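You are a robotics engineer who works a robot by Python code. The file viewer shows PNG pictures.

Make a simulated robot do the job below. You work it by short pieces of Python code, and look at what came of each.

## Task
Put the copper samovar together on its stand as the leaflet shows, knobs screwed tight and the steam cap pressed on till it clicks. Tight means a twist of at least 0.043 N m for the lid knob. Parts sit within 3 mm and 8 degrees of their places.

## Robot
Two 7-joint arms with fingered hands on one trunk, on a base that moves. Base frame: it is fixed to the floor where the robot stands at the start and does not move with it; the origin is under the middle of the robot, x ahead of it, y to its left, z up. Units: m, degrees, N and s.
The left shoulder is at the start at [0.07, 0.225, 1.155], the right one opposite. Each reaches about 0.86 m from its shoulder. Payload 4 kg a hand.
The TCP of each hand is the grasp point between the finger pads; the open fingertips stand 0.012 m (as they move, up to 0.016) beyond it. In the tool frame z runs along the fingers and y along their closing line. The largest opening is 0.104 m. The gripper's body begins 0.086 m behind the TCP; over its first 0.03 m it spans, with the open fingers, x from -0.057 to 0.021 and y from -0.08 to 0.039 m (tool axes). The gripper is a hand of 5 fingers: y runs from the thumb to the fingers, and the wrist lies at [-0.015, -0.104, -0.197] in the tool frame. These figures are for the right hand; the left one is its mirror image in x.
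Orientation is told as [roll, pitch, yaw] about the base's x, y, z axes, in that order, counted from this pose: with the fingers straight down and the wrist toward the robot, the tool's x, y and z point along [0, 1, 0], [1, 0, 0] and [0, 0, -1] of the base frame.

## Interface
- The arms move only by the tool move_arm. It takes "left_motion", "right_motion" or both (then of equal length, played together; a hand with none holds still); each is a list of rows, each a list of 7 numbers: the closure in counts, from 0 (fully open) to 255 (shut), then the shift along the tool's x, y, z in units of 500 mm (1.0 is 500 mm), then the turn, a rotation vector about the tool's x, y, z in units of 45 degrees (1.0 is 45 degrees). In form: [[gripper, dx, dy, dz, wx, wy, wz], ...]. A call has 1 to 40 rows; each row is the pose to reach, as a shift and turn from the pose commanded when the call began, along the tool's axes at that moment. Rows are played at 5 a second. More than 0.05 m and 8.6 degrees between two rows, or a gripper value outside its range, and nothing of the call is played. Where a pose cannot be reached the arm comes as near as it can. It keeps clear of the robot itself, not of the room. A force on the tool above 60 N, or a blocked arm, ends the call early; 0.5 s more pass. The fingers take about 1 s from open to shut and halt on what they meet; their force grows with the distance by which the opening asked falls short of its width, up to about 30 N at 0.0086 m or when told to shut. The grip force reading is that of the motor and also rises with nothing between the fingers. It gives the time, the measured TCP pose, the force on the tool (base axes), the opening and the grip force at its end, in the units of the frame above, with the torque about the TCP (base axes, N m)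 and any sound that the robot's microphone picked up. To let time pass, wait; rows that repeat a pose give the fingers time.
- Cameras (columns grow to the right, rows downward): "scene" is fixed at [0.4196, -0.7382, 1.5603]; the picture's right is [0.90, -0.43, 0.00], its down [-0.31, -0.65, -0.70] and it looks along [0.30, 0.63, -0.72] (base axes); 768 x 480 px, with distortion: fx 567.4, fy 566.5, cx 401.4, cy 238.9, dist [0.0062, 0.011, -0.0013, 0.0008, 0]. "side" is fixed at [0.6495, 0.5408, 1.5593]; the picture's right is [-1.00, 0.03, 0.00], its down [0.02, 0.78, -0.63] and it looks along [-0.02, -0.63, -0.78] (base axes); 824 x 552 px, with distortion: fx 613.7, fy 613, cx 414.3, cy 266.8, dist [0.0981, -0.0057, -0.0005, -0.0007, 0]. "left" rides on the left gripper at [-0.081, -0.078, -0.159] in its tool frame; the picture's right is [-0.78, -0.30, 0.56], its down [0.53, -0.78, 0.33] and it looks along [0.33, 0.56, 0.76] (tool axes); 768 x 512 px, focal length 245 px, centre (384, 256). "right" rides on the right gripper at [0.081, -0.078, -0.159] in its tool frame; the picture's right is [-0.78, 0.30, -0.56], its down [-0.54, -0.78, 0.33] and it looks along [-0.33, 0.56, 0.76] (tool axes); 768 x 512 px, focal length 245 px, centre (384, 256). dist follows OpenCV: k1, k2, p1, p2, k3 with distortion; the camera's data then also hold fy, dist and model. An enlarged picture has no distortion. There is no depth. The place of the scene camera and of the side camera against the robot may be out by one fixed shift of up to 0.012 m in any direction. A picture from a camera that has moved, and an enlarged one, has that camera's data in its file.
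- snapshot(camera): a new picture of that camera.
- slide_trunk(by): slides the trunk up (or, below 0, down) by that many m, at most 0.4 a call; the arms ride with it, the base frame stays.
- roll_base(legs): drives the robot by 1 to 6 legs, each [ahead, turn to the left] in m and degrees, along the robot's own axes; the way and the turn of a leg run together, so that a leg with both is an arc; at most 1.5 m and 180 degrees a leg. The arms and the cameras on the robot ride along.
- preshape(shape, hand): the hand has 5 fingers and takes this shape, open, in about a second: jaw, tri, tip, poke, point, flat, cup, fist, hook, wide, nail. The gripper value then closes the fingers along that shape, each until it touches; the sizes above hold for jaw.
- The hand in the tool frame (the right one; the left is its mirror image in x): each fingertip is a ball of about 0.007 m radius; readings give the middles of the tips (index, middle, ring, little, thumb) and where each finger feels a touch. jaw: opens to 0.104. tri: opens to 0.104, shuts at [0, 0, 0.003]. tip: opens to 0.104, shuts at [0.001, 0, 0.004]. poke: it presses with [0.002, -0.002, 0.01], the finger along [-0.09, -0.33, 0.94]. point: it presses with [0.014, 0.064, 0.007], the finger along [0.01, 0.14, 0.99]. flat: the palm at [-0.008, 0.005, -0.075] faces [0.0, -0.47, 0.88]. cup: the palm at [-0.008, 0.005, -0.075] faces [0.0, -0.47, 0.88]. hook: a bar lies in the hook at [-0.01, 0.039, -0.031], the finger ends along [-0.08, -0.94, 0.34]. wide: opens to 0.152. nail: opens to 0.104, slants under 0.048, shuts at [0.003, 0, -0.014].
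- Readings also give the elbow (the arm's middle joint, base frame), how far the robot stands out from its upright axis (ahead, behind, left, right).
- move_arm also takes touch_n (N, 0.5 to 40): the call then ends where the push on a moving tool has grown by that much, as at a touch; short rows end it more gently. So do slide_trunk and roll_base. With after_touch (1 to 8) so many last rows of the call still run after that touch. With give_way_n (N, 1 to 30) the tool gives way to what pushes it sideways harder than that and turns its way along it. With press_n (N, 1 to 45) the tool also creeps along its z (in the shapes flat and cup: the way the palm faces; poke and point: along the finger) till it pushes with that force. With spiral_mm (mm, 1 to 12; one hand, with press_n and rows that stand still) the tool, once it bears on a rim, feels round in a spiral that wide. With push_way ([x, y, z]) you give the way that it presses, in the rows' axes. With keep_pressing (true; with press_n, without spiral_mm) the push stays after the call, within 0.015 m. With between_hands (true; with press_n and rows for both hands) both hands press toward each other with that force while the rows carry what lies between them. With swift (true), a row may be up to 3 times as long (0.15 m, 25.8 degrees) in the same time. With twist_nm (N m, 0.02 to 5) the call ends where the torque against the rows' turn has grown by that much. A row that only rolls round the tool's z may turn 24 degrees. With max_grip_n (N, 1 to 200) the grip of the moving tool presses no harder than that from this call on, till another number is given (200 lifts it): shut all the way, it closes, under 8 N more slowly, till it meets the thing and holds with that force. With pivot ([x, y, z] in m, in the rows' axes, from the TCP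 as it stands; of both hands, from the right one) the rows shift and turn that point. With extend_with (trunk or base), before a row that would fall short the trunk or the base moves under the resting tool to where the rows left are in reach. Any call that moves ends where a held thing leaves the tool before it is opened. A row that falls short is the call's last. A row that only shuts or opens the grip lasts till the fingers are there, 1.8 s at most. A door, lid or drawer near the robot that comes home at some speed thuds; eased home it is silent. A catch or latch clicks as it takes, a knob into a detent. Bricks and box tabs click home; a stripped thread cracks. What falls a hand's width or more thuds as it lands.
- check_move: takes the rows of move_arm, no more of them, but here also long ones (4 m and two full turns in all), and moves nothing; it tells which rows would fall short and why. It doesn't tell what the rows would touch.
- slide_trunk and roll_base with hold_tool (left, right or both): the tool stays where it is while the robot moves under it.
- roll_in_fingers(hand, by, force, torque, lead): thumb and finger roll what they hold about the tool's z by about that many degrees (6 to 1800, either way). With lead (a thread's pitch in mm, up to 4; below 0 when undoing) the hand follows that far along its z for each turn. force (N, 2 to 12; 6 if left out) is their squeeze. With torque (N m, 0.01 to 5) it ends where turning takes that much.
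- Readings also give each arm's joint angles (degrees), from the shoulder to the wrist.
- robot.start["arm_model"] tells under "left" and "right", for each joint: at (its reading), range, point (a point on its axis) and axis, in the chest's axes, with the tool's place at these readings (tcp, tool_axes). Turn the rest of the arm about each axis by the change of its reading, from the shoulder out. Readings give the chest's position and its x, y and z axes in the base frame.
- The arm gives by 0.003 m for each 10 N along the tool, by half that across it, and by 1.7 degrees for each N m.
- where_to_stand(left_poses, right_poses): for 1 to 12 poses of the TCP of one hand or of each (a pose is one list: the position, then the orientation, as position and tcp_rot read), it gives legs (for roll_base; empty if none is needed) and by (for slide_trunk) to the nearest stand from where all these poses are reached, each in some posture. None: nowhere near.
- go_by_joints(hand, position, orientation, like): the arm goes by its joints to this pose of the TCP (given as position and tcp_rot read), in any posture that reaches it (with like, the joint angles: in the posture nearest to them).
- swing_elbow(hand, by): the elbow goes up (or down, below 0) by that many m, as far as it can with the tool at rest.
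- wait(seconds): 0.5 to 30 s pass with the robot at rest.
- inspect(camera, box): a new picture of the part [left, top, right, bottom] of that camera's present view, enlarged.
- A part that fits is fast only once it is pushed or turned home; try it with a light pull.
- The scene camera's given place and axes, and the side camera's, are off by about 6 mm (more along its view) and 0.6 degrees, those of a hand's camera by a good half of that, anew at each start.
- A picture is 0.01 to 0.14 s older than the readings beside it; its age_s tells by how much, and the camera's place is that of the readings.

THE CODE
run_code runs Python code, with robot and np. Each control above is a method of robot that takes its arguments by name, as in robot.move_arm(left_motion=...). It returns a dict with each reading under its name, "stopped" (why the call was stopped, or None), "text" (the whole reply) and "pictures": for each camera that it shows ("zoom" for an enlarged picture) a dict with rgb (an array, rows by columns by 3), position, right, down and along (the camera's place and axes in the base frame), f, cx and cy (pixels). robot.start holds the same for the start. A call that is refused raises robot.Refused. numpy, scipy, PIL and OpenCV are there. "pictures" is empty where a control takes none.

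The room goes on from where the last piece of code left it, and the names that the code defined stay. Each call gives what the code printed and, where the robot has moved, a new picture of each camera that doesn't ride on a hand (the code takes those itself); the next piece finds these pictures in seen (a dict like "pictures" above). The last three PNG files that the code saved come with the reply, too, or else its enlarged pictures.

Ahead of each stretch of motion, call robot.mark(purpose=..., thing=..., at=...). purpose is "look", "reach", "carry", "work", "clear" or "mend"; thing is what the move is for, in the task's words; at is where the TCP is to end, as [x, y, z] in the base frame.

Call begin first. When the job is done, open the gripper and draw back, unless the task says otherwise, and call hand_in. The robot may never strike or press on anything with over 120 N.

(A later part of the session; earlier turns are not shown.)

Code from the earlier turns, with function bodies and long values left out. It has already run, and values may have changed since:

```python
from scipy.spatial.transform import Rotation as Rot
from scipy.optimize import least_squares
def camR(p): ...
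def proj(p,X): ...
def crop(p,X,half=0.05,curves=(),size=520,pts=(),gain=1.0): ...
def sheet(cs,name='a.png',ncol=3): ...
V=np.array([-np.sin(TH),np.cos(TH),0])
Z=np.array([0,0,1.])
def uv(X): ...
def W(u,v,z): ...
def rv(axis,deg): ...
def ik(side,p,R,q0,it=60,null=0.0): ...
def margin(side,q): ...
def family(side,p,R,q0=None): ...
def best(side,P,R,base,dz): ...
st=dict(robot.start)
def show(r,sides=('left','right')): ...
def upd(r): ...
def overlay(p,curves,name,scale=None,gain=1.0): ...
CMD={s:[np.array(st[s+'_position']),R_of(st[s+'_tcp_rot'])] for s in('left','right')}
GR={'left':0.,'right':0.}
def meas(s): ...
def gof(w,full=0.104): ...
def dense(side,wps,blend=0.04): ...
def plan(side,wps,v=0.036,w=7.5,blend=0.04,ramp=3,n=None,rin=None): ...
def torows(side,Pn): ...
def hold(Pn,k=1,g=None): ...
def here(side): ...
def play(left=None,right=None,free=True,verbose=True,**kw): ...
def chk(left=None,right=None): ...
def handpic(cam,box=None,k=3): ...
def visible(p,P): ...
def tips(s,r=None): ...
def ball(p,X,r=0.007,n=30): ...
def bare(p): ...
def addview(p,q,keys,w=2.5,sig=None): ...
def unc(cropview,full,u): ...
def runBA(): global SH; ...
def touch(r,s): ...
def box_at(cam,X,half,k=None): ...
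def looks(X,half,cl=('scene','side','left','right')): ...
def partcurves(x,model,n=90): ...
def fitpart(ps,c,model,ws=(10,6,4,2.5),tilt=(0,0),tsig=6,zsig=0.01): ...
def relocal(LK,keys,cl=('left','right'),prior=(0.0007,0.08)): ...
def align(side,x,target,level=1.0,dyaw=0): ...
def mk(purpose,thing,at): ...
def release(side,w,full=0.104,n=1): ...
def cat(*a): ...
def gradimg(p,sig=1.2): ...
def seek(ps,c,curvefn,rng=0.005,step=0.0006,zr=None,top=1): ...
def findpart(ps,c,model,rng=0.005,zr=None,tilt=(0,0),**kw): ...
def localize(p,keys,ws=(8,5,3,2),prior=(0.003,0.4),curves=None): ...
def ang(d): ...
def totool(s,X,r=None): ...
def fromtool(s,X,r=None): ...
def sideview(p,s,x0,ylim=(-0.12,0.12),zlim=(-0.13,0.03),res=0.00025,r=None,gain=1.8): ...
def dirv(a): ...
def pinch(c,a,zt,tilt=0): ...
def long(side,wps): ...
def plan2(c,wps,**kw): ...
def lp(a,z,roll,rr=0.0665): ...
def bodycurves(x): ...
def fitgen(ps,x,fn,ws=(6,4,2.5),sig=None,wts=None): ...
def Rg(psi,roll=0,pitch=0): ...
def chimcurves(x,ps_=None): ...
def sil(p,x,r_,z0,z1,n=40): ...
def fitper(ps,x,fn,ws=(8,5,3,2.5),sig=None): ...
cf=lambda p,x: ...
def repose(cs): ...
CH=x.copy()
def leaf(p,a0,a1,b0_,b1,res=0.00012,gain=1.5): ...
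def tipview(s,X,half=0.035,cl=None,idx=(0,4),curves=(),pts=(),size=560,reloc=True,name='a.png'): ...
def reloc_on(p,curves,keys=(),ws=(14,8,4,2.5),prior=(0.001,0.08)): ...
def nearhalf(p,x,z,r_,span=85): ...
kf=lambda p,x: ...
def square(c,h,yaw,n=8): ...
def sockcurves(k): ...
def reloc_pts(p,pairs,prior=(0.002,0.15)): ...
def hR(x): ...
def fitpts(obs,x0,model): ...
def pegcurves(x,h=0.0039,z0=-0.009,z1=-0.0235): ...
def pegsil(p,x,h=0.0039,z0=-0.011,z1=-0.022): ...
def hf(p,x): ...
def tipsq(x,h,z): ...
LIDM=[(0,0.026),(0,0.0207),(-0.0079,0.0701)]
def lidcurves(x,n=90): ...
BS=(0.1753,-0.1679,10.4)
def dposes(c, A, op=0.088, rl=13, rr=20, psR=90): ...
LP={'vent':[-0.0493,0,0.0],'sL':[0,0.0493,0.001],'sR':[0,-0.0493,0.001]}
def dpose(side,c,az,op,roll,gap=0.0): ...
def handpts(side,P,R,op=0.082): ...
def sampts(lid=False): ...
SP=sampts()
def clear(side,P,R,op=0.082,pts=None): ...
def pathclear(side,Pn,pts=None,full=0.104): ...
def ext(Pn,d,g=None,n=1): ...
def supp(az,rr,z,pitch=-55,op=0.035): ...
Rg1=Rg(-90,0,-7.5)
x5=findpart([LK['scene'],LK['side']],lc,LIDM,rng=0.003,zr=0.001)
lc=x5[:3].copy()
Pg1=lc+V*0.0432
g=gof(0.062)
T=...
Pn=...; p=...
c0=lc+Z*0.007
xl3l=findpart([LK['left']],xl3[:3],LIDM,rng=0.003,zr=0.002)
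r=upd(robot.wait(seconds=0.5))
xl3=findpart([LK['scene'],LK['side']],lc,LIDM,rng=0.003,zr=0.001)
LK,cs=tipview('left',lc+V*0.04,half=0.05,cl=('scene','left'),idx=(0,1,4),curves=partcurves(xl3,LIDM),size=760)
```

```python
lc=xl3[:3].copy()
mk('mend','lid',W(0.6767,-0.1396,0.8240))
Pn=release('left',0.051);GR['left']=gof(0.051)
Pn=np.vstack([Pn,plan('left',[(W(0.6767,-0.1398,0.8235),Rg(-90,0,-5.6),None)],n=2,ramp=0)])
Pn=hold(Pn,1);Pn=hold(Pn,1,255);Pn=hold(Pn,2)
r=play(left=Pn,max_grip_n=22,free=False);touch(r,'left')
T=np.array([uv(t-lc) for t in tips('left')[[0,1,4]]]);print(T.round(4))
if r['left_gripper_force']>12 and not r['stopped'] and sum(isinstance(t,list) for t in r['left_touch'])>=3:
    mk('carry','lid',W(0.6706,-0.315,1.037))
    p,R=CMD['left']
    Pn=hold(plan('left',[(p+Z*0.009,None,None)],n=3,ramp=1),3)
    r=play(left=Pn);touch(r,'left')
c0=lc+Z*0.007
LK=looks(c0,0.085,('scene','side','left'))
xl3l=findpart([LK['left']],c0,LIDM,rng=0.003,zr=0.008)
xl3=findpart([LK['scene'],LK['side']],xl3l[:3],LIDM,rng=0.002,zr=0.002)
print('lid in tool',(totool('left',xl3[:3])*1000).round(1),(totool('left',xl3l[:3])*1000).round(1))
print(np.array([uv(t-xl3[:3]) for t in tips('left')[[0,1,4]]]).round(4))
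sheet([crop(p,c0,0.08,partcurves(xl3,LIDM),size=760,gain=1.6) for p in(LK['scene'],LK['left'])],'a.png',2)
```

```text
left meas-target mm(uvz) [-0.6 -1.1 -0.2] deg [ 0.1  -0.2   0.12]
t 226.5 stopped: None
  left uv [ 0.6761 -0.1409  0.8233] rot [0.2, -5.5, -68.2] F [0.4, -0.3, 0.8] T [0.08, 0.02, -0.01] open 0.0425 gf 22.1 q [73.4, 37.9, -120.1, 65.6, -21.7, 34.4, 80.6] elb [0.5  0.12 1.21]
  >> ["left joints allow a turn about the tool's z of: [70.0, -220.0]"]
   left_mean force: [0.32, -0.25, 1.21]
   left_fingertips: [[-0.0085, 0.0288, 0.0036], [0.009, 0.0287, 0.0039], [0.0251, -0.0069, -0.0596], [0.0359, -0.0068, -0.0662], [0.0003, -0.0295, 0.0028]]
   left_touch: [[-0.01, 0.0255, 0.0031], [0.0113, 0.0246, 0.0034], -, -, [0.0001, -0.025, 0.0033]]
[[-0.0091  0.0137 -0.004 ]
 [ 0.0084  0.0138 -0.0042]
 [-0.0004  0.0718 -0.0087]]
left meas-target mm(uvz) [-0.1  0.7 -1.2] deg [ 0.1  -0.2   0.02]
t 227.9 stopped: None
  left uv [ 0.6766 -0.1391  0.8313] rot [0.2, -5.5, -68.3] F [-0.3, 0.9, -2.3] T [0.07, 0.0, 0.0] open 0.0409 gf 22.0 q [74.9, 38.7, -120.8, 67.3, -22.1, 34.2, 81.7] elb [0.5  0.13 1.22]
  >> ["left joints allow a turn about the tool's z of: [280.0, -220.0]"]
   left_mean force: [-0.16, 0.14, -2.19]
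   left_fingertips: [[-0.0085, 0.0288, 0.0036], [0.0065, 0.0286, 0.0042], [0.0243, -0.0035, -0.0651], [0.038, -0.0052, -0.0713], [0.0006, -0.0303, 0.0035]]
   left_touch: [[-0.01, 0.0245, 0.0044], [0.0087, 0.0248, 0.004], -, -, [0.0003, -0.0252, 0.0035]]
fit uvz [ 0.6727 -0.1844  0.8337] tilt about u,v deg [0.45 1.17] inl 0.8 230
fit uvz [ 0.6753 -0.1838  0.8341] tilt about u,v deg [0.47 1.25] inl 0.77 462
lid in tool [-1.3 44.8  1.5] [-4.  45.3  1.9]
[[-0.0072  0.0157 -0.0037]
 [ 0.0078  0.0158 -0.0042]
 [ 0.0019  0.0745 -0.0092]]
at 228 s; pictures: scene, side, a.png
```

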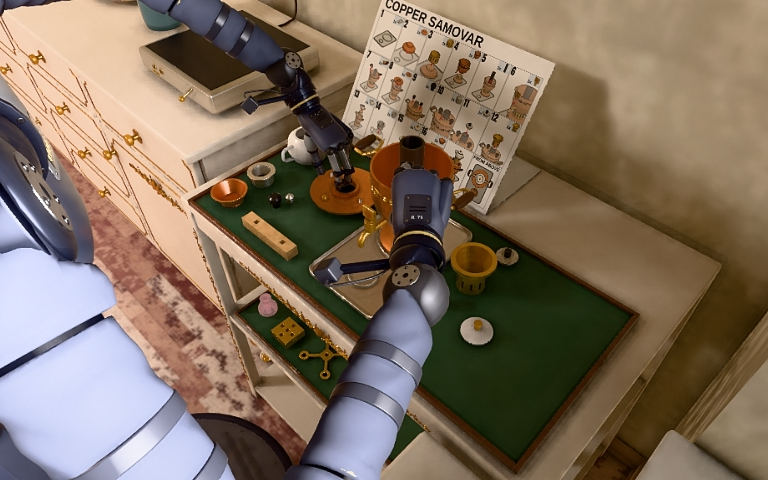

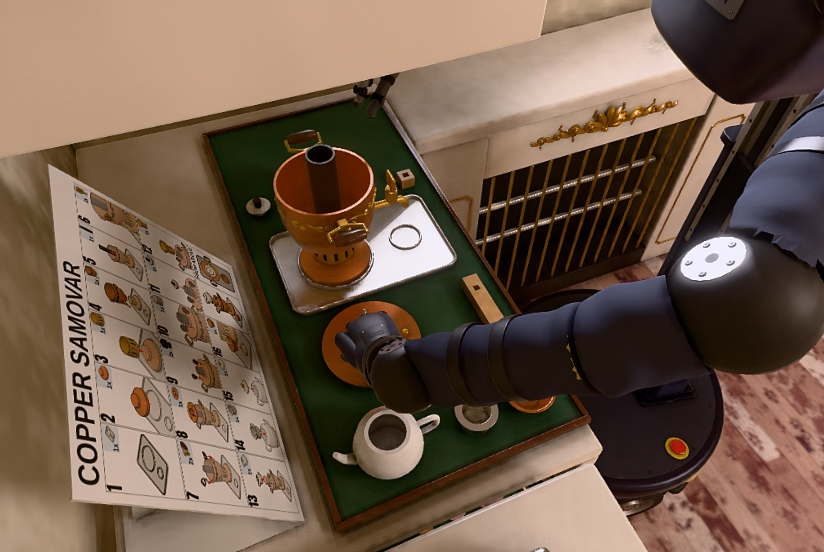

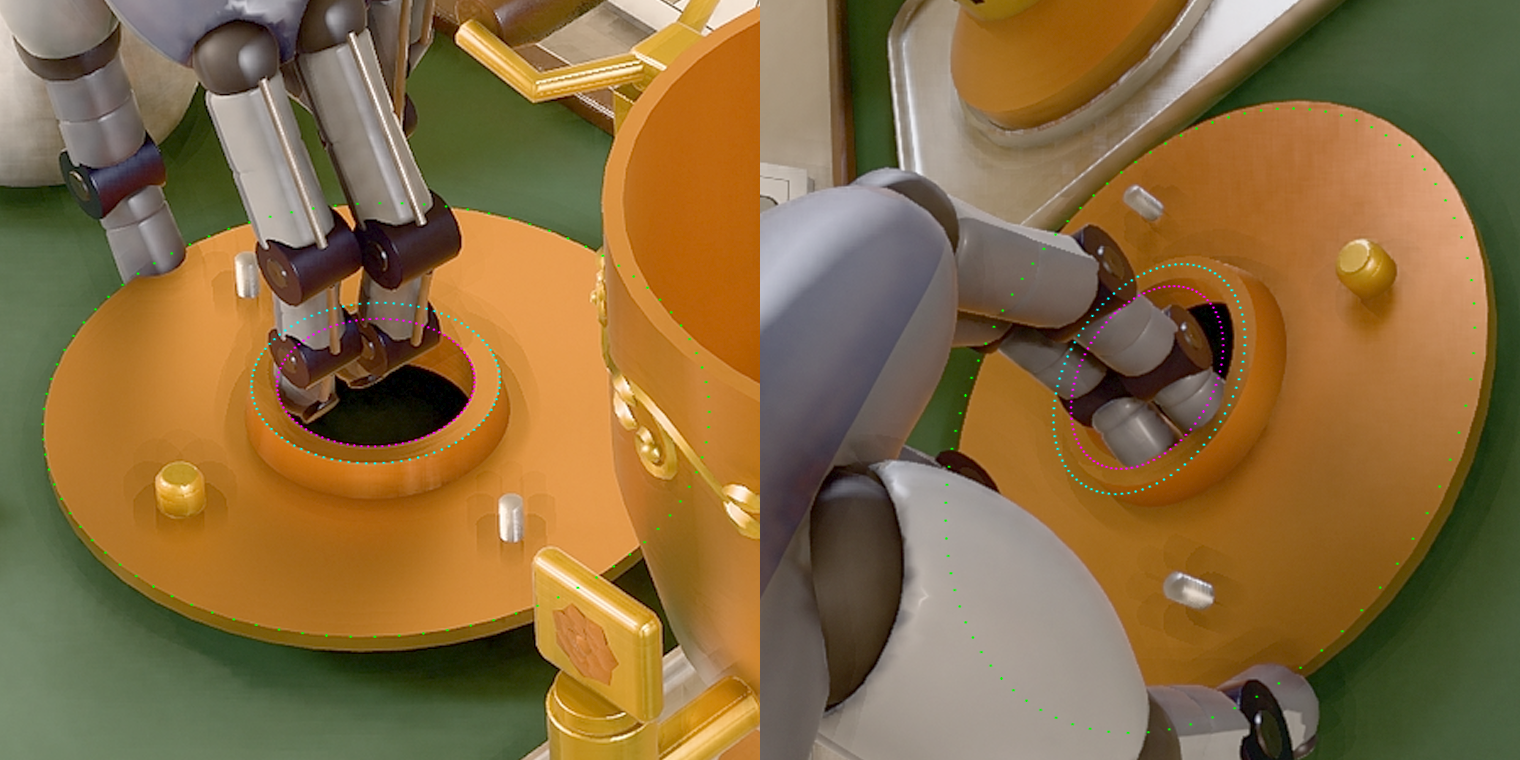

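```python
def lidyaw(ps,x5_,y0,names=('sL','sR'),verbose=True):
    obs=[]
    for p in ps:
        im=np.asarray(p['rgb']).astype(float);mx=im.max(2);sat=(mx-im.min(2))/(mx+1e-6)
        for nm in names:
            x=np.r_[x5_[:5],np.radians(y0)];loc=np.array(LP[nm]);loc[2]=-0.0034
            X=x[:3]+hR(x)@loc;u=proj(p,X)[0];d=(X-p['position'])@camR(p)[2];h=0.009*p['f']/d
            yy,xx=np.mgrid[:im.shape[0],:im.shape[1]]
            m=((xx-u[0])**2+(yy-u[1])**2<h*h)&(sat<0.55)&(mx>70)
            exp=5*10*(h/9)**2
            if 0.55*exp<m.sum()<1.5*exp: obs.append((p,loc,np.array([xx[m].mean(),yy[m].mean()]),9/h))
    f=lambda y:np.concatenate([(proj(p,x5_[:3]+hR(np.r_[x5_[:5],y])@loc)[0]-u)*s for p,loc,u,s in obs])
    s_=least_squares(f,[np.radians(y0)]);
    if verbose: print('yaw',np.degrees(s_.x).round(2),'n',len(obs),'res mm',f(s_.x).round(1))
    return float(np.degrees(s_.x[0]))
yw=lidyaw([LK['scene']],xl3,-8)
p,R=CMD['left'];off=R.T@(xl3[:3]-p)
Rc=rv(Z,-0.4-yw)@Rot.from_rotvec([-xl3[3],-xl3[4],0]).as_matrix()@R
def tcp_for(c,Rx): return c-Rx@off
wps=[(tcp_for(W(0.675,-0.178,0.885),R),R,None),(tcp_for(W(0.675,-0.152,0.935),Rc),Rc,None),(tcp_for(W(0.675,-0.152,1.03),Rc),Rc,None),(tcp_for(W(0.674,-0.20,1.066),Rc),Rc,None),(tcp_for(W(0.6706,-0.3584,1.064),Rc),Rc,None),(tcp_for(W(0.6706,-0.3584,1.0505),Rc),Rc,None)]
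Pn=plan('left',wps,v=0.028,blend=0.022,ramp=4)
def lidclear(q):
    Rx=R@Rot.from_rotvec(q[3:6]).as_matrix();c=q[:3]+Rx@off
    d=SP-c;rr=np.hypot(d[:,0],d[:,1]);dz=np.maximum(np.maximum(d[:,2]+0.0079,-0.0174-d[:,2]),0)
    return round(float(np.hypot(np.maximum(rr-0.0701,0),dz).min())*1000)
print(len(Pn),[lidclear(q) for q in Pn]);chk(left=Pn)
for q in Pn[-8:]: print(uv(q[:3]).round(4))
```

```text
yaw [-9.46] n 2 res mm [-0.3  0.2 -0.1  0.6]
20 [81, 76, 70, 65, 64, 49, 32, 21, 29, 40, 51, 62, 39, 20, 18, 18, 17, 15, 9, 3]
check 20 rows: every row is in reach
left fingertips at the last pose, as now bent (base frame): [[0.742, -0.076, 1.047], [0.755, -0.068, 1.048], [0.749, -0.025, 1.114], [0.758, -0.018, 1.119], [0.72, -0.021, 1.042]]
[ 0.6677 -0.1904  1.0632]
[ 0.6671 -0.2168  1.0629]
[ 0.6666 -0.2432  1.0625]
[ 0.666  -0.2696  1.0622]
[ 0.6655 -0.2908  1.0619]
[ 0.6652 -0.3065  1.06  ]
[ 0.665  -0.3141  1.0534]
[ 0.665  -0.3145  1.0481]
at 228 s; pictures: scene, side
```

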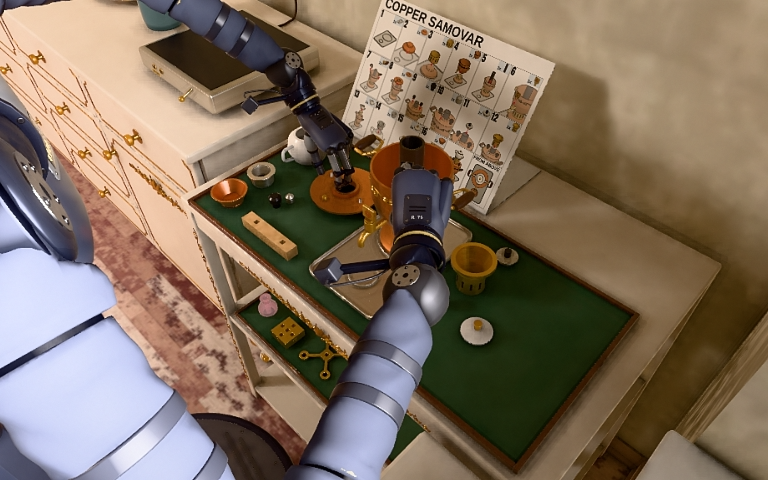

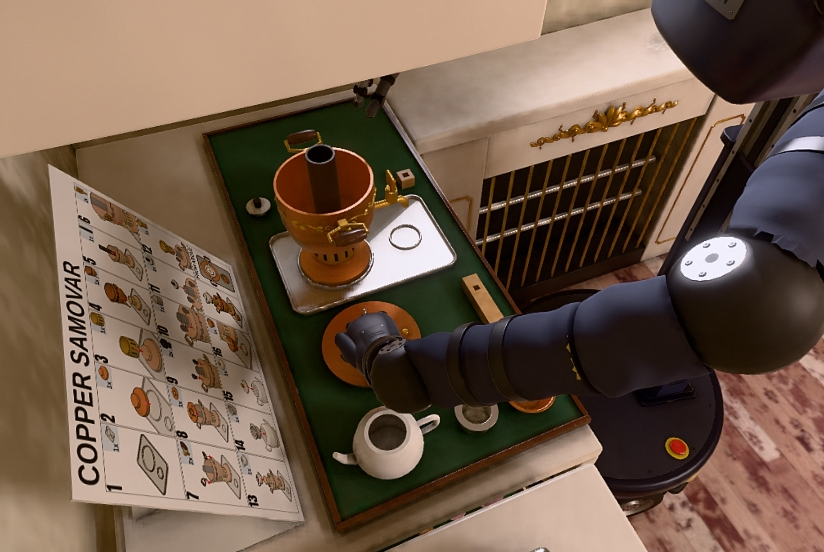

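```python
LC_=looks(CH[:3],0.03,('scene','side'))
CHM=[(0,0.0199),(0,0.0163)]
ch2=findpart([LC_['scene'],LC_['side']],CH[:3],CHM,rng=0.002,zr=0.001,tsig=0.5)
print(uv(CH[:3]))
assert np.linalg.norm(ch2[:3]-CH[:3])<0.0015
r=play(left=Pn);touch(r,'left')
c0=W(0.6706,-0.3584,1.0505)
LK=looks(c0,0.085,('scene','side','left','right'))
xl7=findpart([LK['scene'],LK['side']],c0,LIDM,rng=0.003,zr=0.003)
print('lid in tool',(totool('left',xl7[:3])*1000).round(1))
print(np.array([uv(t-xl7[:3]) for t in tips('left')[[0,1,4]]]).round(4))
yw=lidyaw([LK['scene'],LK['side']],xl7,0)
sheet([crop(p,c0-Z*0.01,0.085,partcurves(xl7,LIDM)+partcurves(ch2,CHM),size=760,gain=1.6) for p in LK.values()],'a.png',2)
```

```text
fit uvz [ 0.6702 -0.3583  1.0297] tilt about u,v deg [-0.26  0.07] inl 0.7 357
[ 0.6706 -0.3581  1.0296]
left meas-target mm(uvz) [ 1.2 -1.3  0.6] deg [0.03 0.03 0.06]
t 232.4 stopped: None
  left uv [ 0.6662 -0.3158  1.0487] rot [1.3, -6.0, -59.3] F [-0.1, 0.3, -2.6] T [0.11, 0.05, -0.01] open 0.0402 gf 21.8 q [107.6, 25.4, -128.3, 90.2, -44.9, 20.4, 142.7] elb [0.53 0.05 1.38]
  >> ["left joints allow a turn about the tool's z of: [340.0, -10.0]"]
   left_fingertips: [[-0.0099, 0.029, 0.0039], [0.0083, 0.0292, 0.004], [0.0243, -0.0035, -0.0651], [0.038, -0.0052, -0.0713], [0.0003, -0.0303, 0.0032]]
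   left_touch: [[-0.011, 0.0254, 0.0042], [0.0088, 0.0248, 0.0032], -, -, [-0.0003, -0.025, 0.0021]]
fit uvz [ 0.671  -0.3584  1.052 ] tilt about u,v deg [-0.71 -0.83] inl 0.76 482
lid in tool [-2.  42.9  1.1]
[[-0.0099  0.0121 -0.0044]
 [ 0.0081  0.0148 -0.004 ]
 [-0.0091  0.0721 -0.0096]]
yaw [0.79] n 1 res mm [0.2 0.3]
at 232 s; pictures: scene, side, a.png
```

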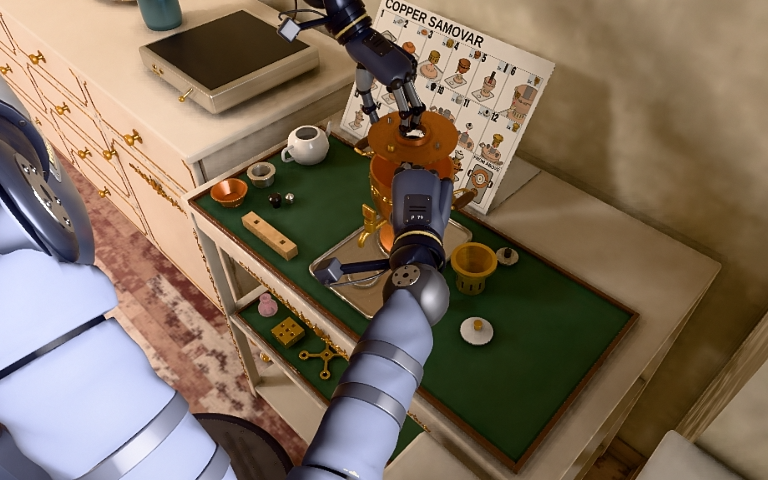

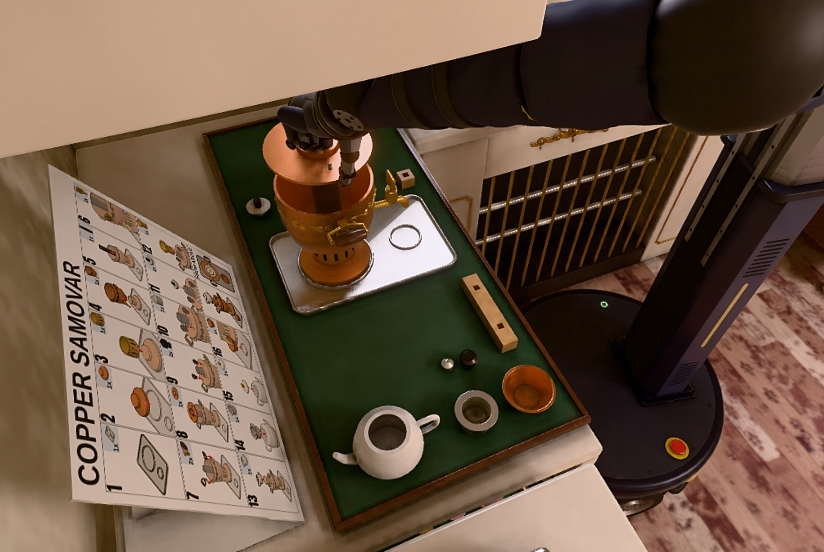

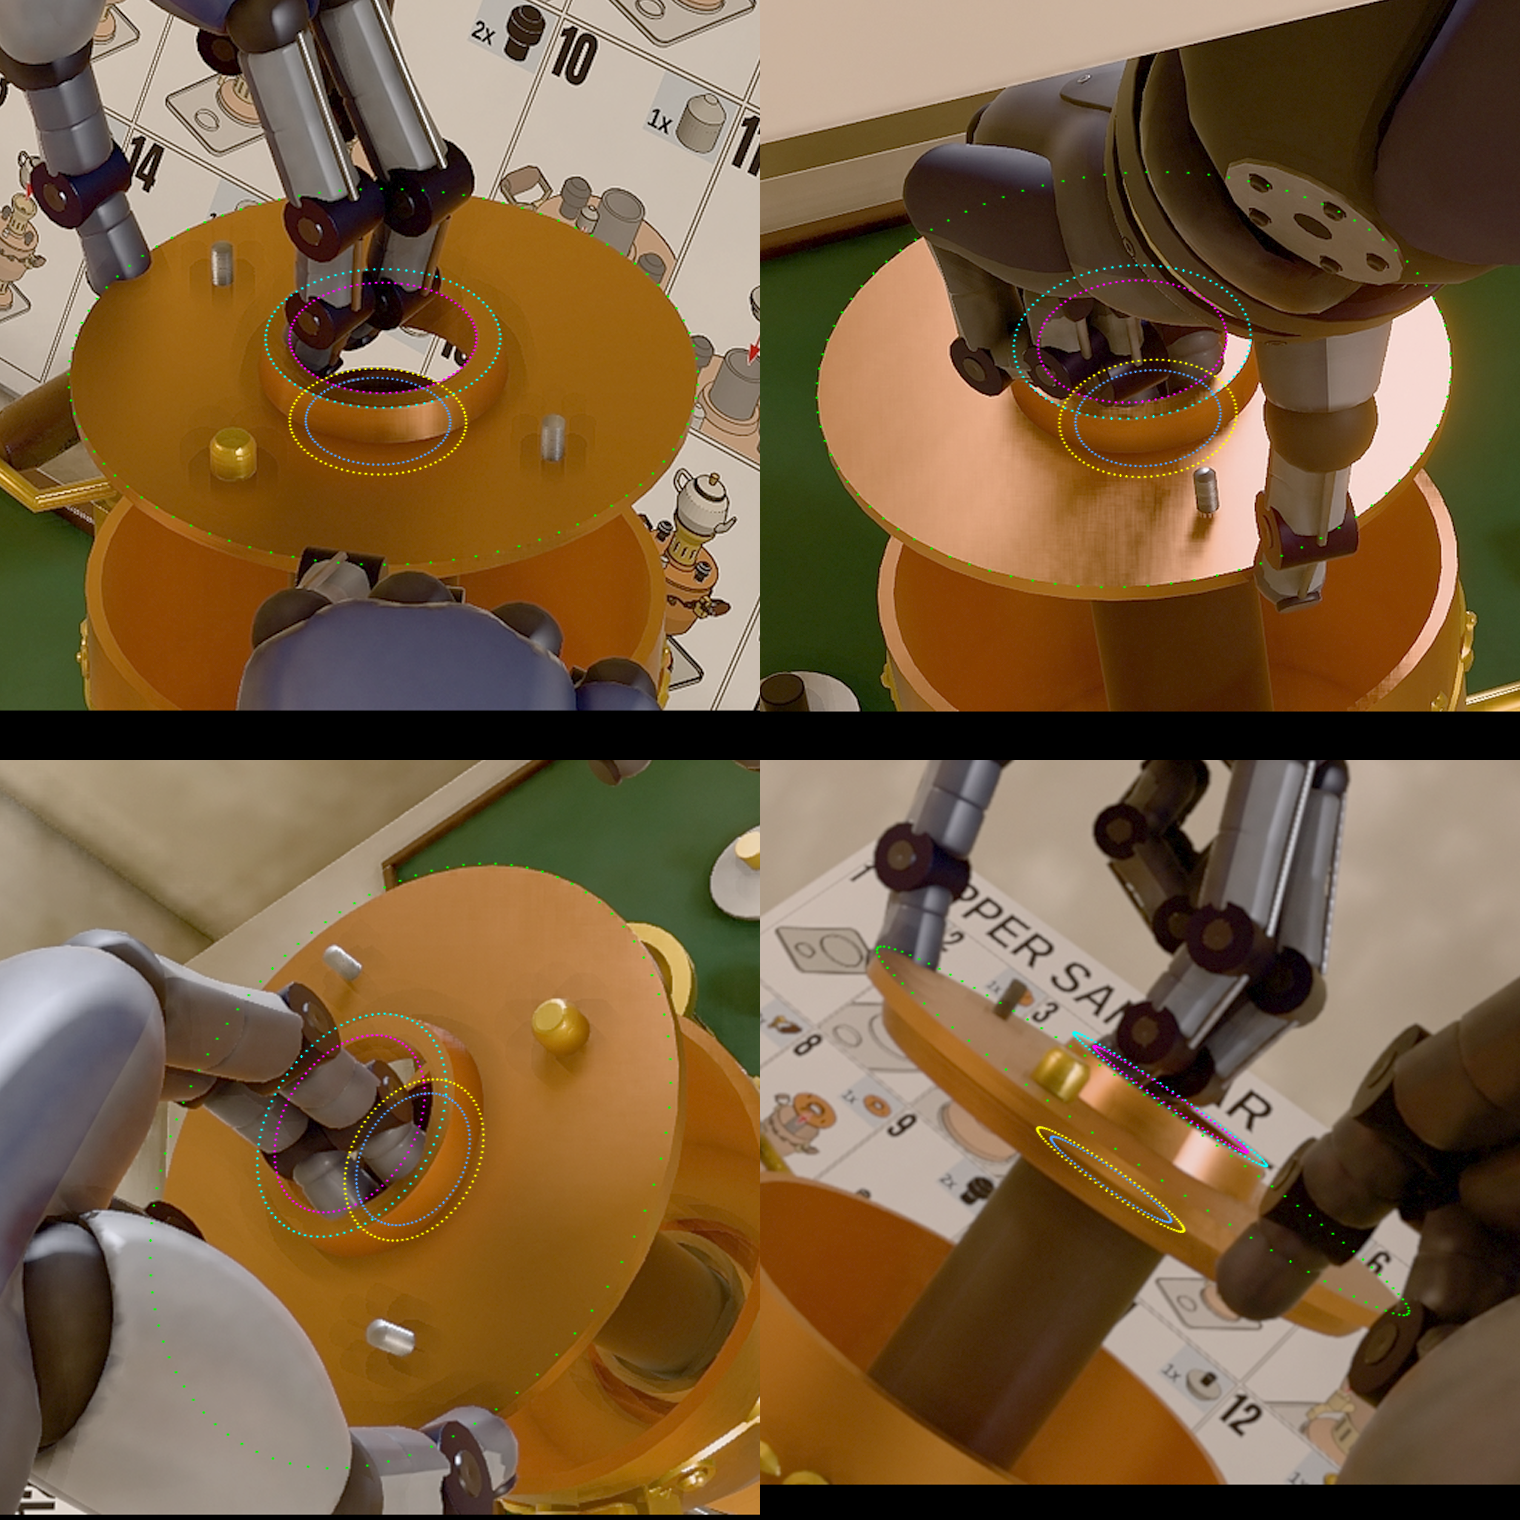

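```python
A0=W(0.6704,-0.3583,0);AZ=-140;PIT=-65;OP=0.026
for rr,z in[(0.09,1.016),(0.071,1.019),(0.071,0.993),(0.076,0.9886),(0.08,0.982),(0.11,0.98)]:
    P,R=supp(AZ,rr,z,PIT,OP);m,q,e=best('right',P,R,BS,0.147);X,rad=handpts('right',P,R,OP)
    D=np.linalg.norm(X[:,None]-SP[None],axis=2)-rad[:,None];D[12:16]=1
    i,j=np.unravel_index(D.argmin(),D.shape)
    idx=P+R@np.array([0,(OP+0.0163)/2,0.004])
    print(round(m),q.round(0),uv(e).round(2),round(D.min()*1000),int(i),uv(SP[j]).round(3),'index r,z',round(np.linalg.norm((idx-A0)[:2]),4),round(idx[2],4))
p=box_at('right',W(0.6706,-0.3584,1.04),0.085)
cs=[crop(p,xl7[:3]+dirv(a)*0.066-Z*0.012,0.02,partcurves(xl7,[(-0.0079,0.0701),(-0.0119,0.0701),(-0.0174,0.062)],400),size=600,gain=1.6) for a in(110,-85)]
sheet(cs,'a.png',2)
print(st['right_fingertips'],st['right_opening'])
```

```text
43 [ 17.  45. -42. 101.   7.  23.  38.] [ 0.16 -0.69  1.07] 50 0 [ 0.655 -0.371  1.03 ] index r,z 0.0712 1.0539
44 [ 20.  43. -46. 100.  10.  21.  35.] [ 0.18 -0.69  1.07] 35 0 [ 0.655 -0.371  1.03 ] index r,z 0.0522 1.0569
49 [ 18.  41. -45.  95.   6.  25.  36.] [ 0.18 -0.67  1.06] 25 0 [ 0.655 -0.371  1.03 ] index r,z 0.0522 1.0309
49 [ 17.  41. -44.  95.   5.  26.  37.] [ 0.17 -0.67  1.06] 30 0 [ 0.655 -0.371  1.03 ] index r,z 0.0572 1.0265
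49 [ 16.  40. -43.  95.   3.  27.  38.] [ 0.17 -0.67  1.06] 29 0 [ 0.617 -0.401  0.984] index r,z 0.0612 1.0199
47 [ 11.  43. -38.  97.   0.  29.  41.] [ 0.14 -0.68  1.06] 34 0 [ 0.617 -0.401  0.984] index r,z 0.0912 1.0179
[[0.0004, 0.0236, 0.0039], [-0.009, -0.0039, -0.0473], [-0.0245, -0.0066, -0.0555], [-0.0375, -0.0088, -0.0618], [0.0001, -0.0248, 0.0024]] 0.034
at 232 s; pictures: a.png
```

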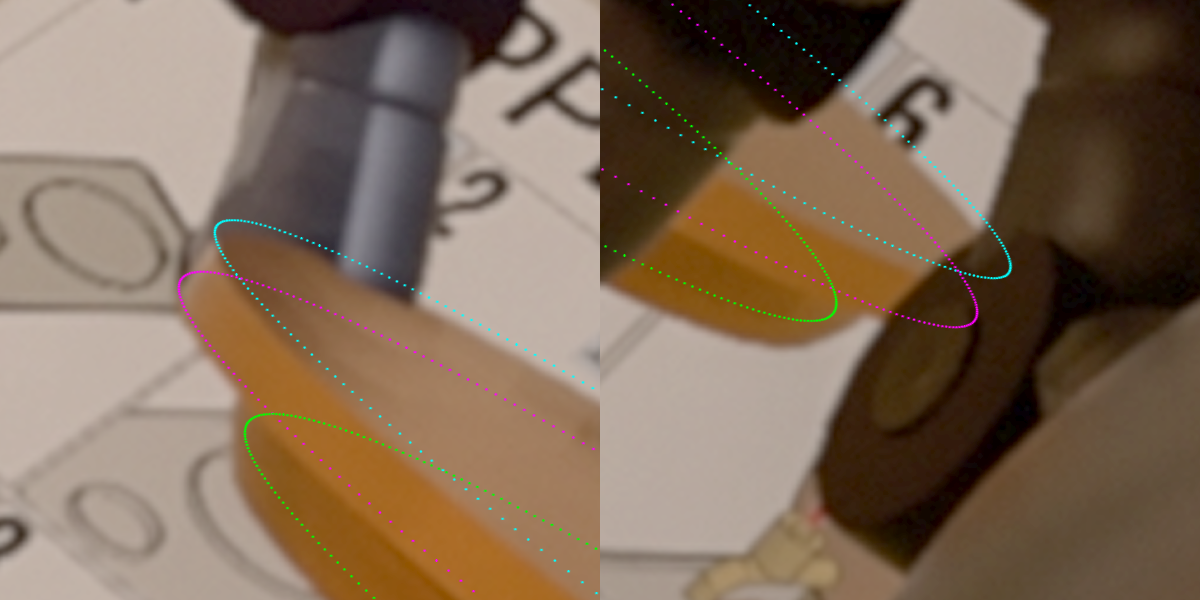

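```python
OP=0.0335
tgt=W(0.6703,-0.3582,1.0297+0.0119+0.0012)
Pl,Rl_=align('left',xl7,tgt,1.0,dyaw=-0.9)
PnL=plan('left',[(Pl,Rl_,None)],n=6,ramp=1)
Ps,Rs=supp(AZ,0.0715,1.018,PIT,OP)
PnR=plan('right',[(supp(AZ,0.095,1.017,PIT,OP)[0],Rs,None),(Ps,Rs,None)],n=9,ramp=2,blend=0.01)
mk('carry','lid',Pl)
r=play(left=hold(PnL,4),right=hold(PnR,1));touch(r,'left');touch(r,'right')
LK=looks(tgt,0.085,('scene','side','left','right'))
xl8=findpart([LK['scene'],LK['side']],tgt,LIDM,rng=0.002,zr=0.002)
def rz(X): d=X-A0;return round(float(np.hypot(d[0],d[1])),4),round(float(X[2]),4),round(float(ang(d)),1)
print('thumb',rz(tips('right')[4]),'index',rz(tips('right')[0]))
T=tips('right')[[0,4]]
sheet([crop(p,tgt-Z*0.01,0.09,[np.vstack([ball(p,t) for t in T])]+partcurves(xl8,LIDM)+partcurves(ch2,CHM),size=760,gain=1.6) for p in LK.values()],'a.png',2)
```

```text
left meas-target mm(uvz) [-1.   1.6 -0.2] deg [-0.02  0.1   0.06]
right meas-target mm(uvz) [ 0.7 -0.  -0.3] deg [-0.   0.  -0.1]
t 234.4 stopped: None
  left uv [ 0.6643 -0.313   1.0395] rot [0.5, -5.2, -60.1] F [-0.1, 0.7, -1.9] T [0.11, 0.07, 0.02] open 0.0402 gf 21.8 q [105.9, 25.1, -127.4, 88.7, -44.6, 22.2, 141.2] elb [0.53 0.05 1.37]
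  right uv [ 0.6223 -0.3993  1.0415] rot [0.0, -65.0, 61.6] F [-0.1, 0.7, 0.0] T [-0.04, 0.0, 0.0] open 0.034 gf 0.1 q [6.9, 23.4, -16.8, 99.7, 123.0, -31.5, -92.4] elb [ 0.15 -0.59  1.  ]
  >> ["left joints allow a turn about the tool's z of: [330.0, -10.0]", "right joints allow a turn about the tool's z of: [80.0, -300.0]"]
   left_fingertips: [[-0.0099, 0.029, 0.0039], [0.0083, 0.0292, 0.004], [0.0243, -0.0035, -0.0651], [0.038, -0.0052, -0.0713], [0.0003, -0.0303, 0.0032]]
   left_touch: [[-0.0109, 0.0244, 0.004], [0.0086, 0.025, 0.0044], -, -, [0.0001, -0.0247, 0.0035]]
   right_fingertips: [[0.0004, 0.0236, 0.0039], [-0.009, -0.0039, -0.0473], [-0.0245, -0.0066, -0.0555], [-0.0375, -0.0088, -0.0618], [0.0001, -0.0248, 0.0024]]
fit uvz [ 0.6701 -0.3575  1.042 ] tilt about u,v deg [ 0.23 -0.11] inl 0.68 451
thumb (0.0715, 1.018, -139.7) index (0.0497, 1.0612, -139.9)
at 234 s; pictures: scene, side, a.png
```

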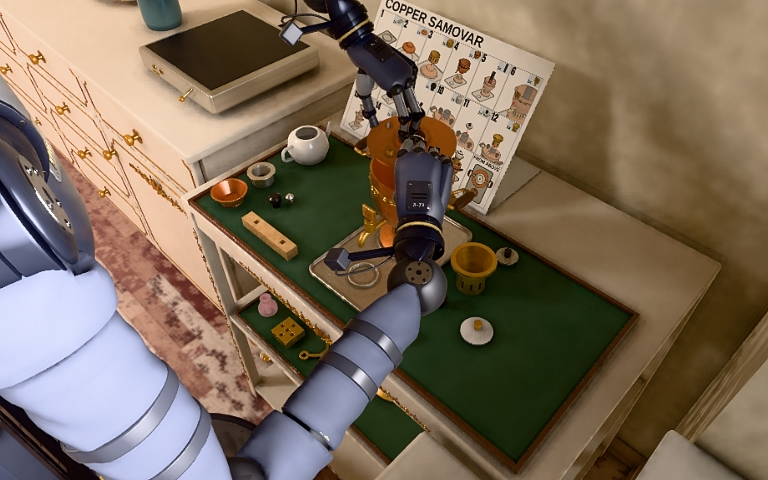

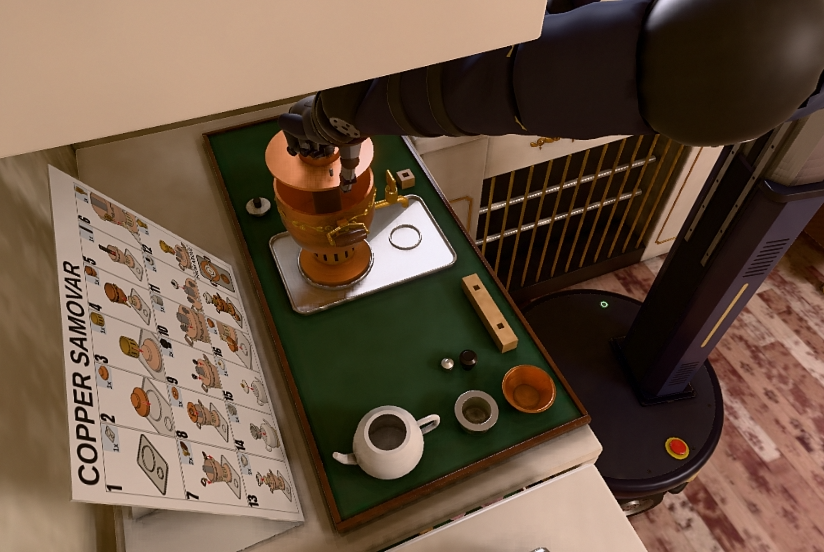

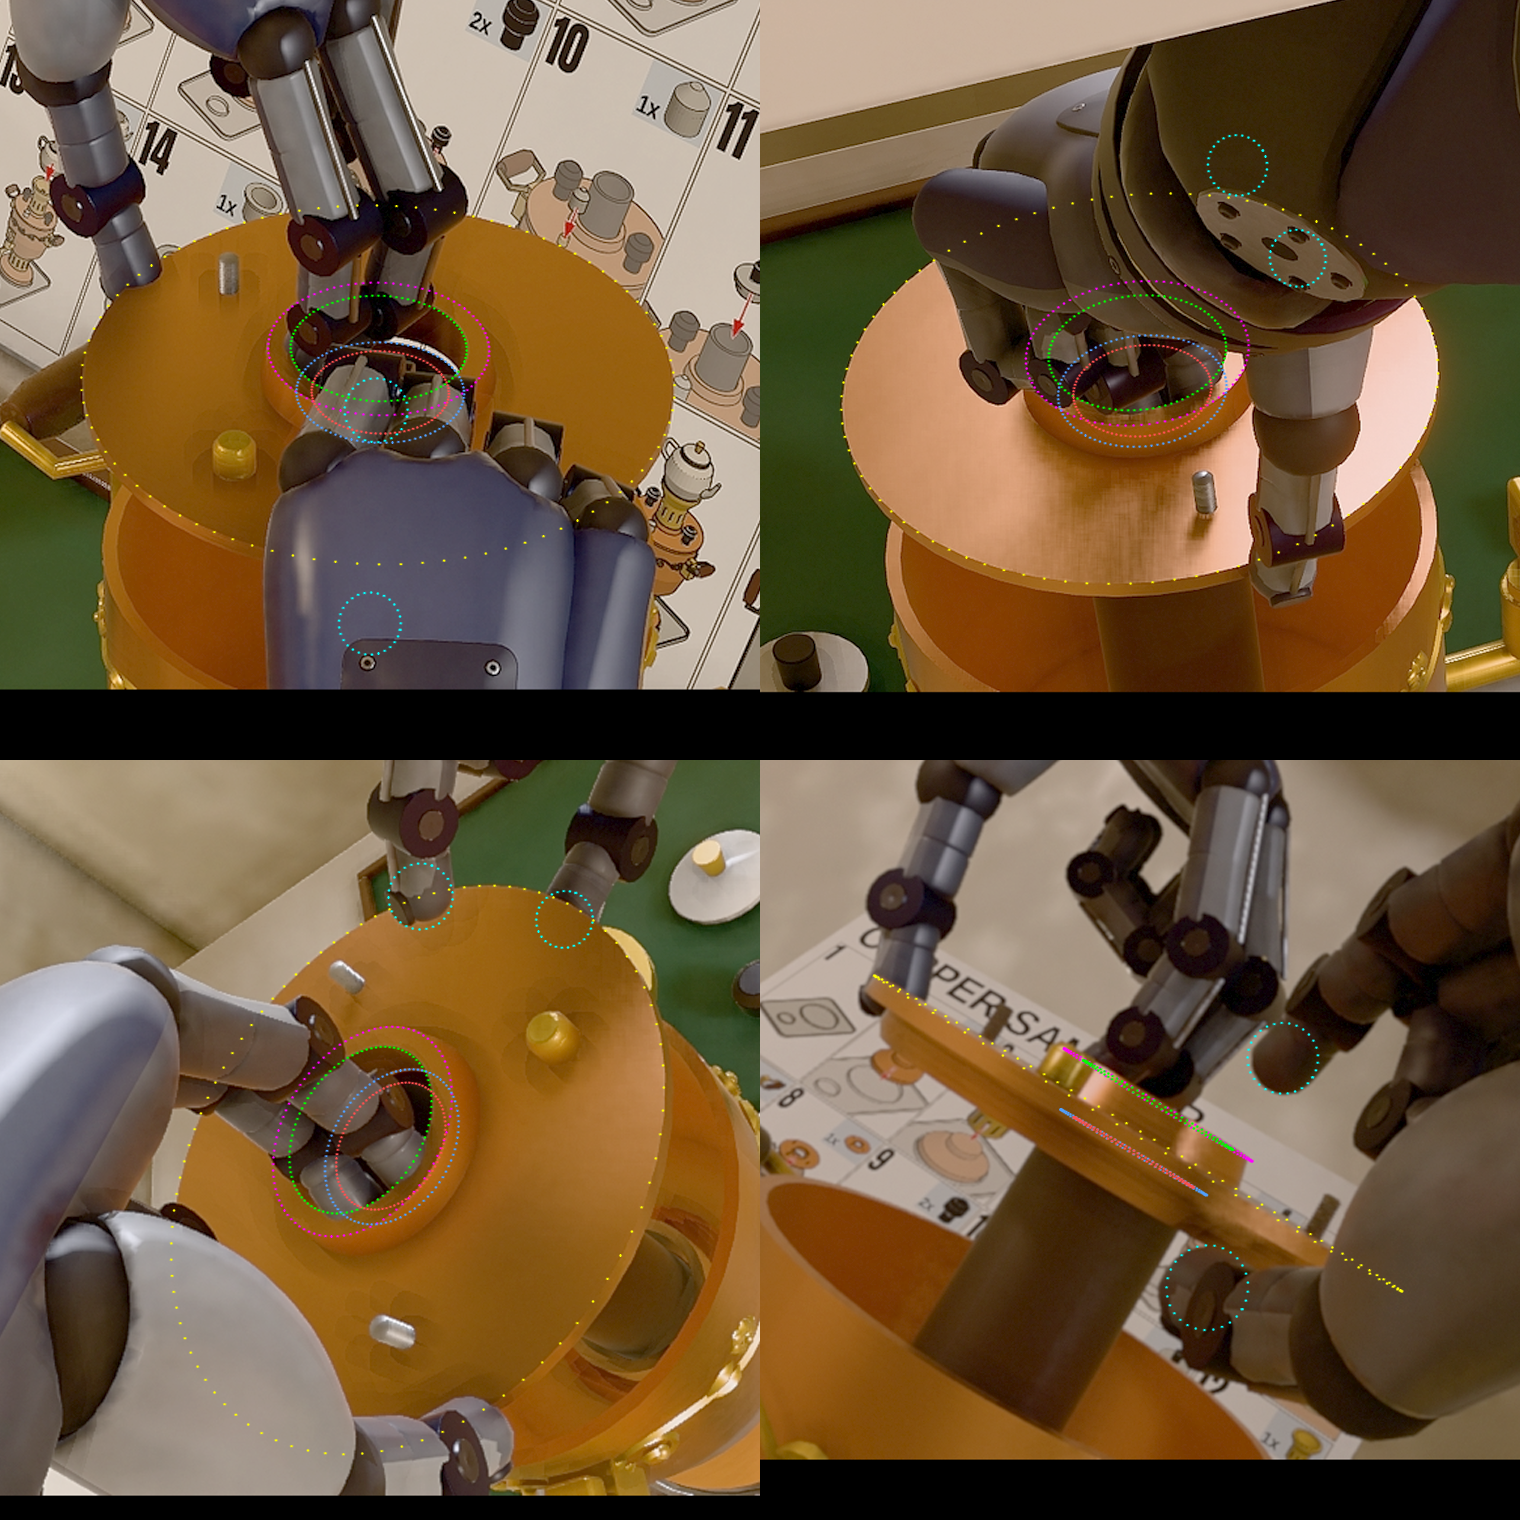

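```python
p,R=CMD['left']
d=W(0.0002,-0.0009,0)
PnL=hold(plan('left',[(p+d,None,None),(p+d-Z*0.0032,None,None)],n=4,ramp=0,blend=0.0002),3)
PnR=plan('right',[(CMD['right'][0]+Z*0.001,None,None)],n=4,ramp=0)
r=play(left=PnL,right=PnR,free=False);touch(r,'left');touch(r,'right')
LK=looks(tgt,0.085,('scene','side','left','right'))
xl9=findpart([LK['scene'],LK['side']],tgt-Z*0.003,LIDM,rng=0.002,zr=0.002)
print(np.array([uv(t-xl9[:3]) for t in tips('left')[[0,1,4]]]).round(4))
print('thumb',rz(tips('right')[4]),'index',rz(tips('right')[0]))
T=tips('right')[[0,4]]
cs=[crop(box_at('scene',ch2[:3],0.035),ch2[:3]+Z*0.003,0.03,partcurves(xl9,LIDM)+partcurves(ch2,CHM),size=700,gain=2),crop(box_at('right',T[1],0.04),T[1],0.03,[ball(LK['right'],T[1])],size=700,gain=2)]
sheet(cs,'a.png',2)
```

```text
left meas-target mm(uvz) [-0.  -1.8  1.6] deg [-0.36 -0.29  0.07]
right meas-target mm(uvz) [-0.7 -0.3 -0.5] deg [ 0.    0.   -0.07]
t 235.9 stopped: None
  left uv [ 0.6652 -0.3168  1.0381] rot [0.8, -5.6, -60.1] F [0.2, -0.4, 2.4] T [-0.05, -0.03, -0.01] open 0.0407 gf 22.2 q [105.6, 25.1, -127.2, 88.5, -44.5, 21.8, 141.0] elb [0.53 0.05 1.37]
  right uv [ 0.6212 -0.3996  1.0422] rot [0.0, -65.0, 61.6] F [-0.1, -1.2, -0.6] T [-0.03, -0.01, 0.03] open 0.034 gf 0.2 q [6.9, 23.5, -16.9, 100.1, 122.9, -31.2, -92.1] elb [ 0.15 -0.59  1.  ]
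  >> ["left joints allow a turn about the tool's z of: [330.0, -10.0]", "right joints allow a turn about the tool's z of: [80.0, -300.0]"]
   left_mean force: [-0.05, -0.22, 2.78]
   left_fingertips: [[-0.0099, 0.029, 0.0039], [0.0083, 0.0292, 0.004], [0.0243, -0.0035, -0.0651], [0.038, -0.0052, -0.0713], [0.0003, -0.0303, 0.0032]]
   left_touch: [[-0.0111, 0.0258, 0.0056], [0.0087, 0.0246, 0.0049], -, -, [0.0004, -0.0247, 0.0025]]
   right_mean force: [0.14, -0.01, 0.01]
   right_fingertips: [[0.0004, 0.0236, 0.0039], [-0.009, -0.0039, -0.0473], [-0.0245, -0.0066, -0.0555], [-0.0375, -0.0088, -0.0618], [0.0001, -0.0248, 0.0024]]
fit uvz [ 0.6704 -0.3592  1.0418] tilt about u,v deg [-0.13 -0.79] inl 0.68 448
[[-0.0108  0.012  -0.0049]
 [ 0.0073  0.0144 -0.0047]
 [-0.0091  0.0719 -0.0098]]
thumb (0.0726, 1.0187, -140.1) index (0.0507, 1.0619, -140.4)
at 236 s; pictures: scene, side, a.png
```

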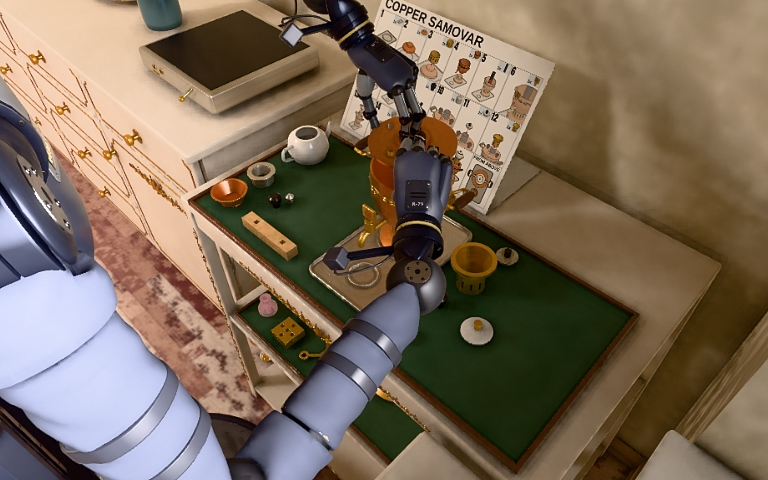

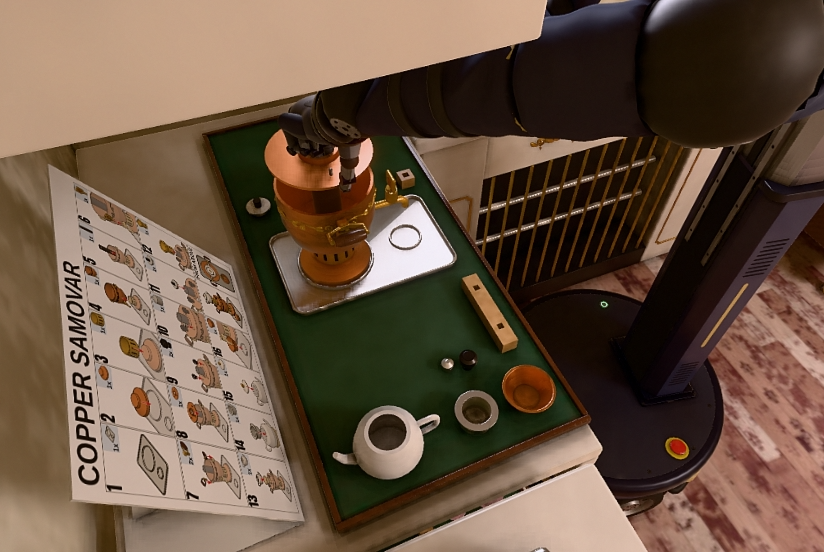

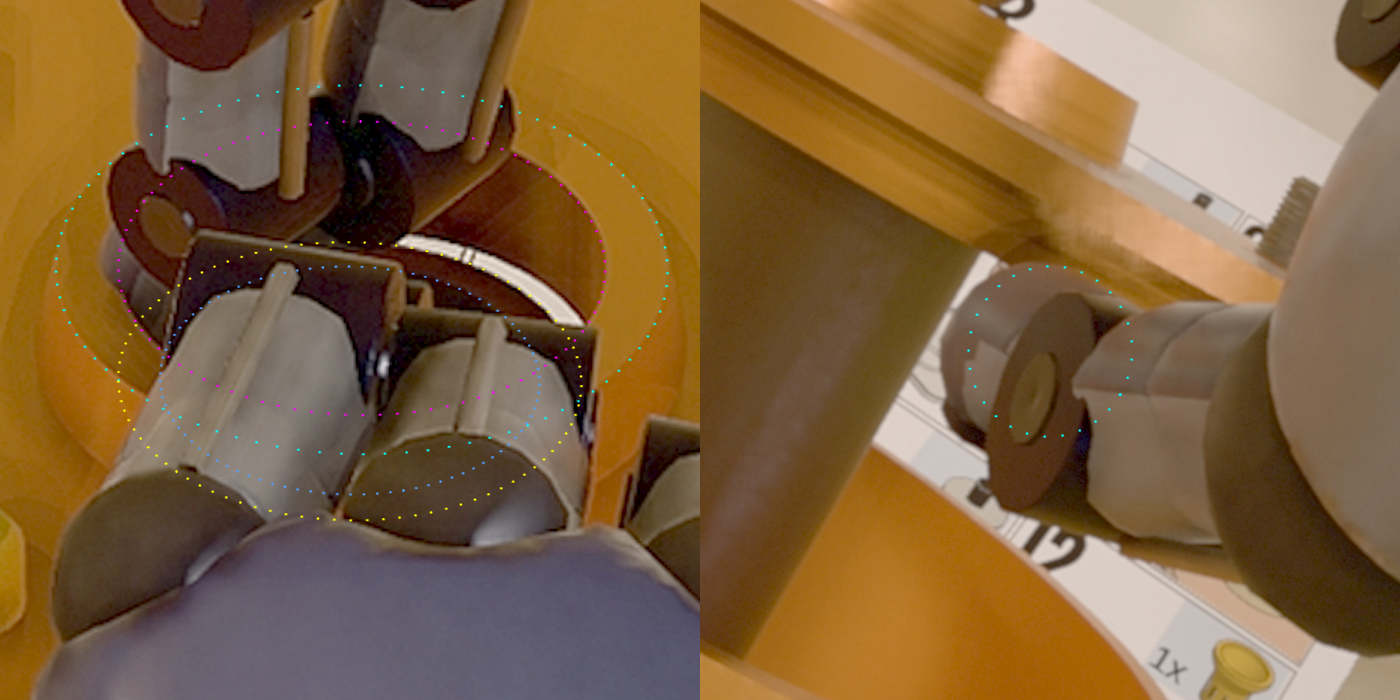

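```python
p,R=CMD['left']
PnL=hold(plan('left',[(p+W(0,0.0008,0.001),None,None)],n=1,ramp=0),3)
r=play(left=PnL,free=False,max_grip_n=11);touch(r,'left');touch(r,'right')
def lidlook(z=1.0418,cl=('scene','side')):
    c=W(0.6703,-0.3582,z);LK=looks(c,0.08,cl)
    x=findpart([LK[k] for k in cl],c,LIDM,rng=0.002,zr=0.003);print('off mm',(uv(x[:3]-ch2[:3])*1000).round(2));return x,LK
xl9,LK=lidlook()
T=tips('right')[[0,4]]
cs=[crop(box_at(c,ch2[:3],0.035),ch2[:3]+Z*0.003,0.03,partcurves(xl9,LIDM[:2]+[(-0.0119,0.0207)])+partcurves(ch2,CHM),size=700,gain=2) for c in('scene','left')]
sheet(cs,'a.png',2)
```

```text
left meas-target mm(uvz) [-1.7 -0.1  0.9] deg [-0.28 -0.17  0.06]
t 237.2 stopped: None
  left uv [ 0.6635 -0.3142  1.0384] rot [0.7, -5.5, -60.1] F [1.3, 0.6, 3.7] T [-0.05, -0.01, -0.03] open 0.0438 gf 11.0 q [105.6, 25.1, -127.3, 88.6, -44.5, 21.9, 141.0] elb [0.53 0.05 1.37]
  >> ["left joints allow a turn about the tool's z of: [330.0, -10.0]"]
   left_mean force: [0.21, 0.22, 2.45]
   left_fingertips: [[-0.0099, 0.029, 0.0039], [0.0083, 0.0292, 0.004], [0.0243, -0.0035, -0.0651], [0.038, -0.0052, -0.0713], [-0.0002, -0.0308, 0.0033]]
   left_touch: [[-0.0102, 0.0264, 0.0056], [0.0113, 0.0255, 0.0048], -, -, [0.0, -0.0249, 0.0026]]
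   right_mean force: [-0.09, 0.07, -0.2]
   right_fingertips: [[0.0004, 0.0236, 0.0039], [-0.009, -0.0039, -0.0473], [-0.0245, -0.0066, -0.0555], [-0.0375, -0.0088, -0.0618], [0.0001, -0.0248, 0.0024]]
fit uvz [ 0.6703 -0.3585  1.0415] tilt about u,v deg [ 0.28 -0.99] inl 0.69 450
off mm [ 0.12 -0.15 11.86]
at 237 s; pictures: scene, side, a.png
```

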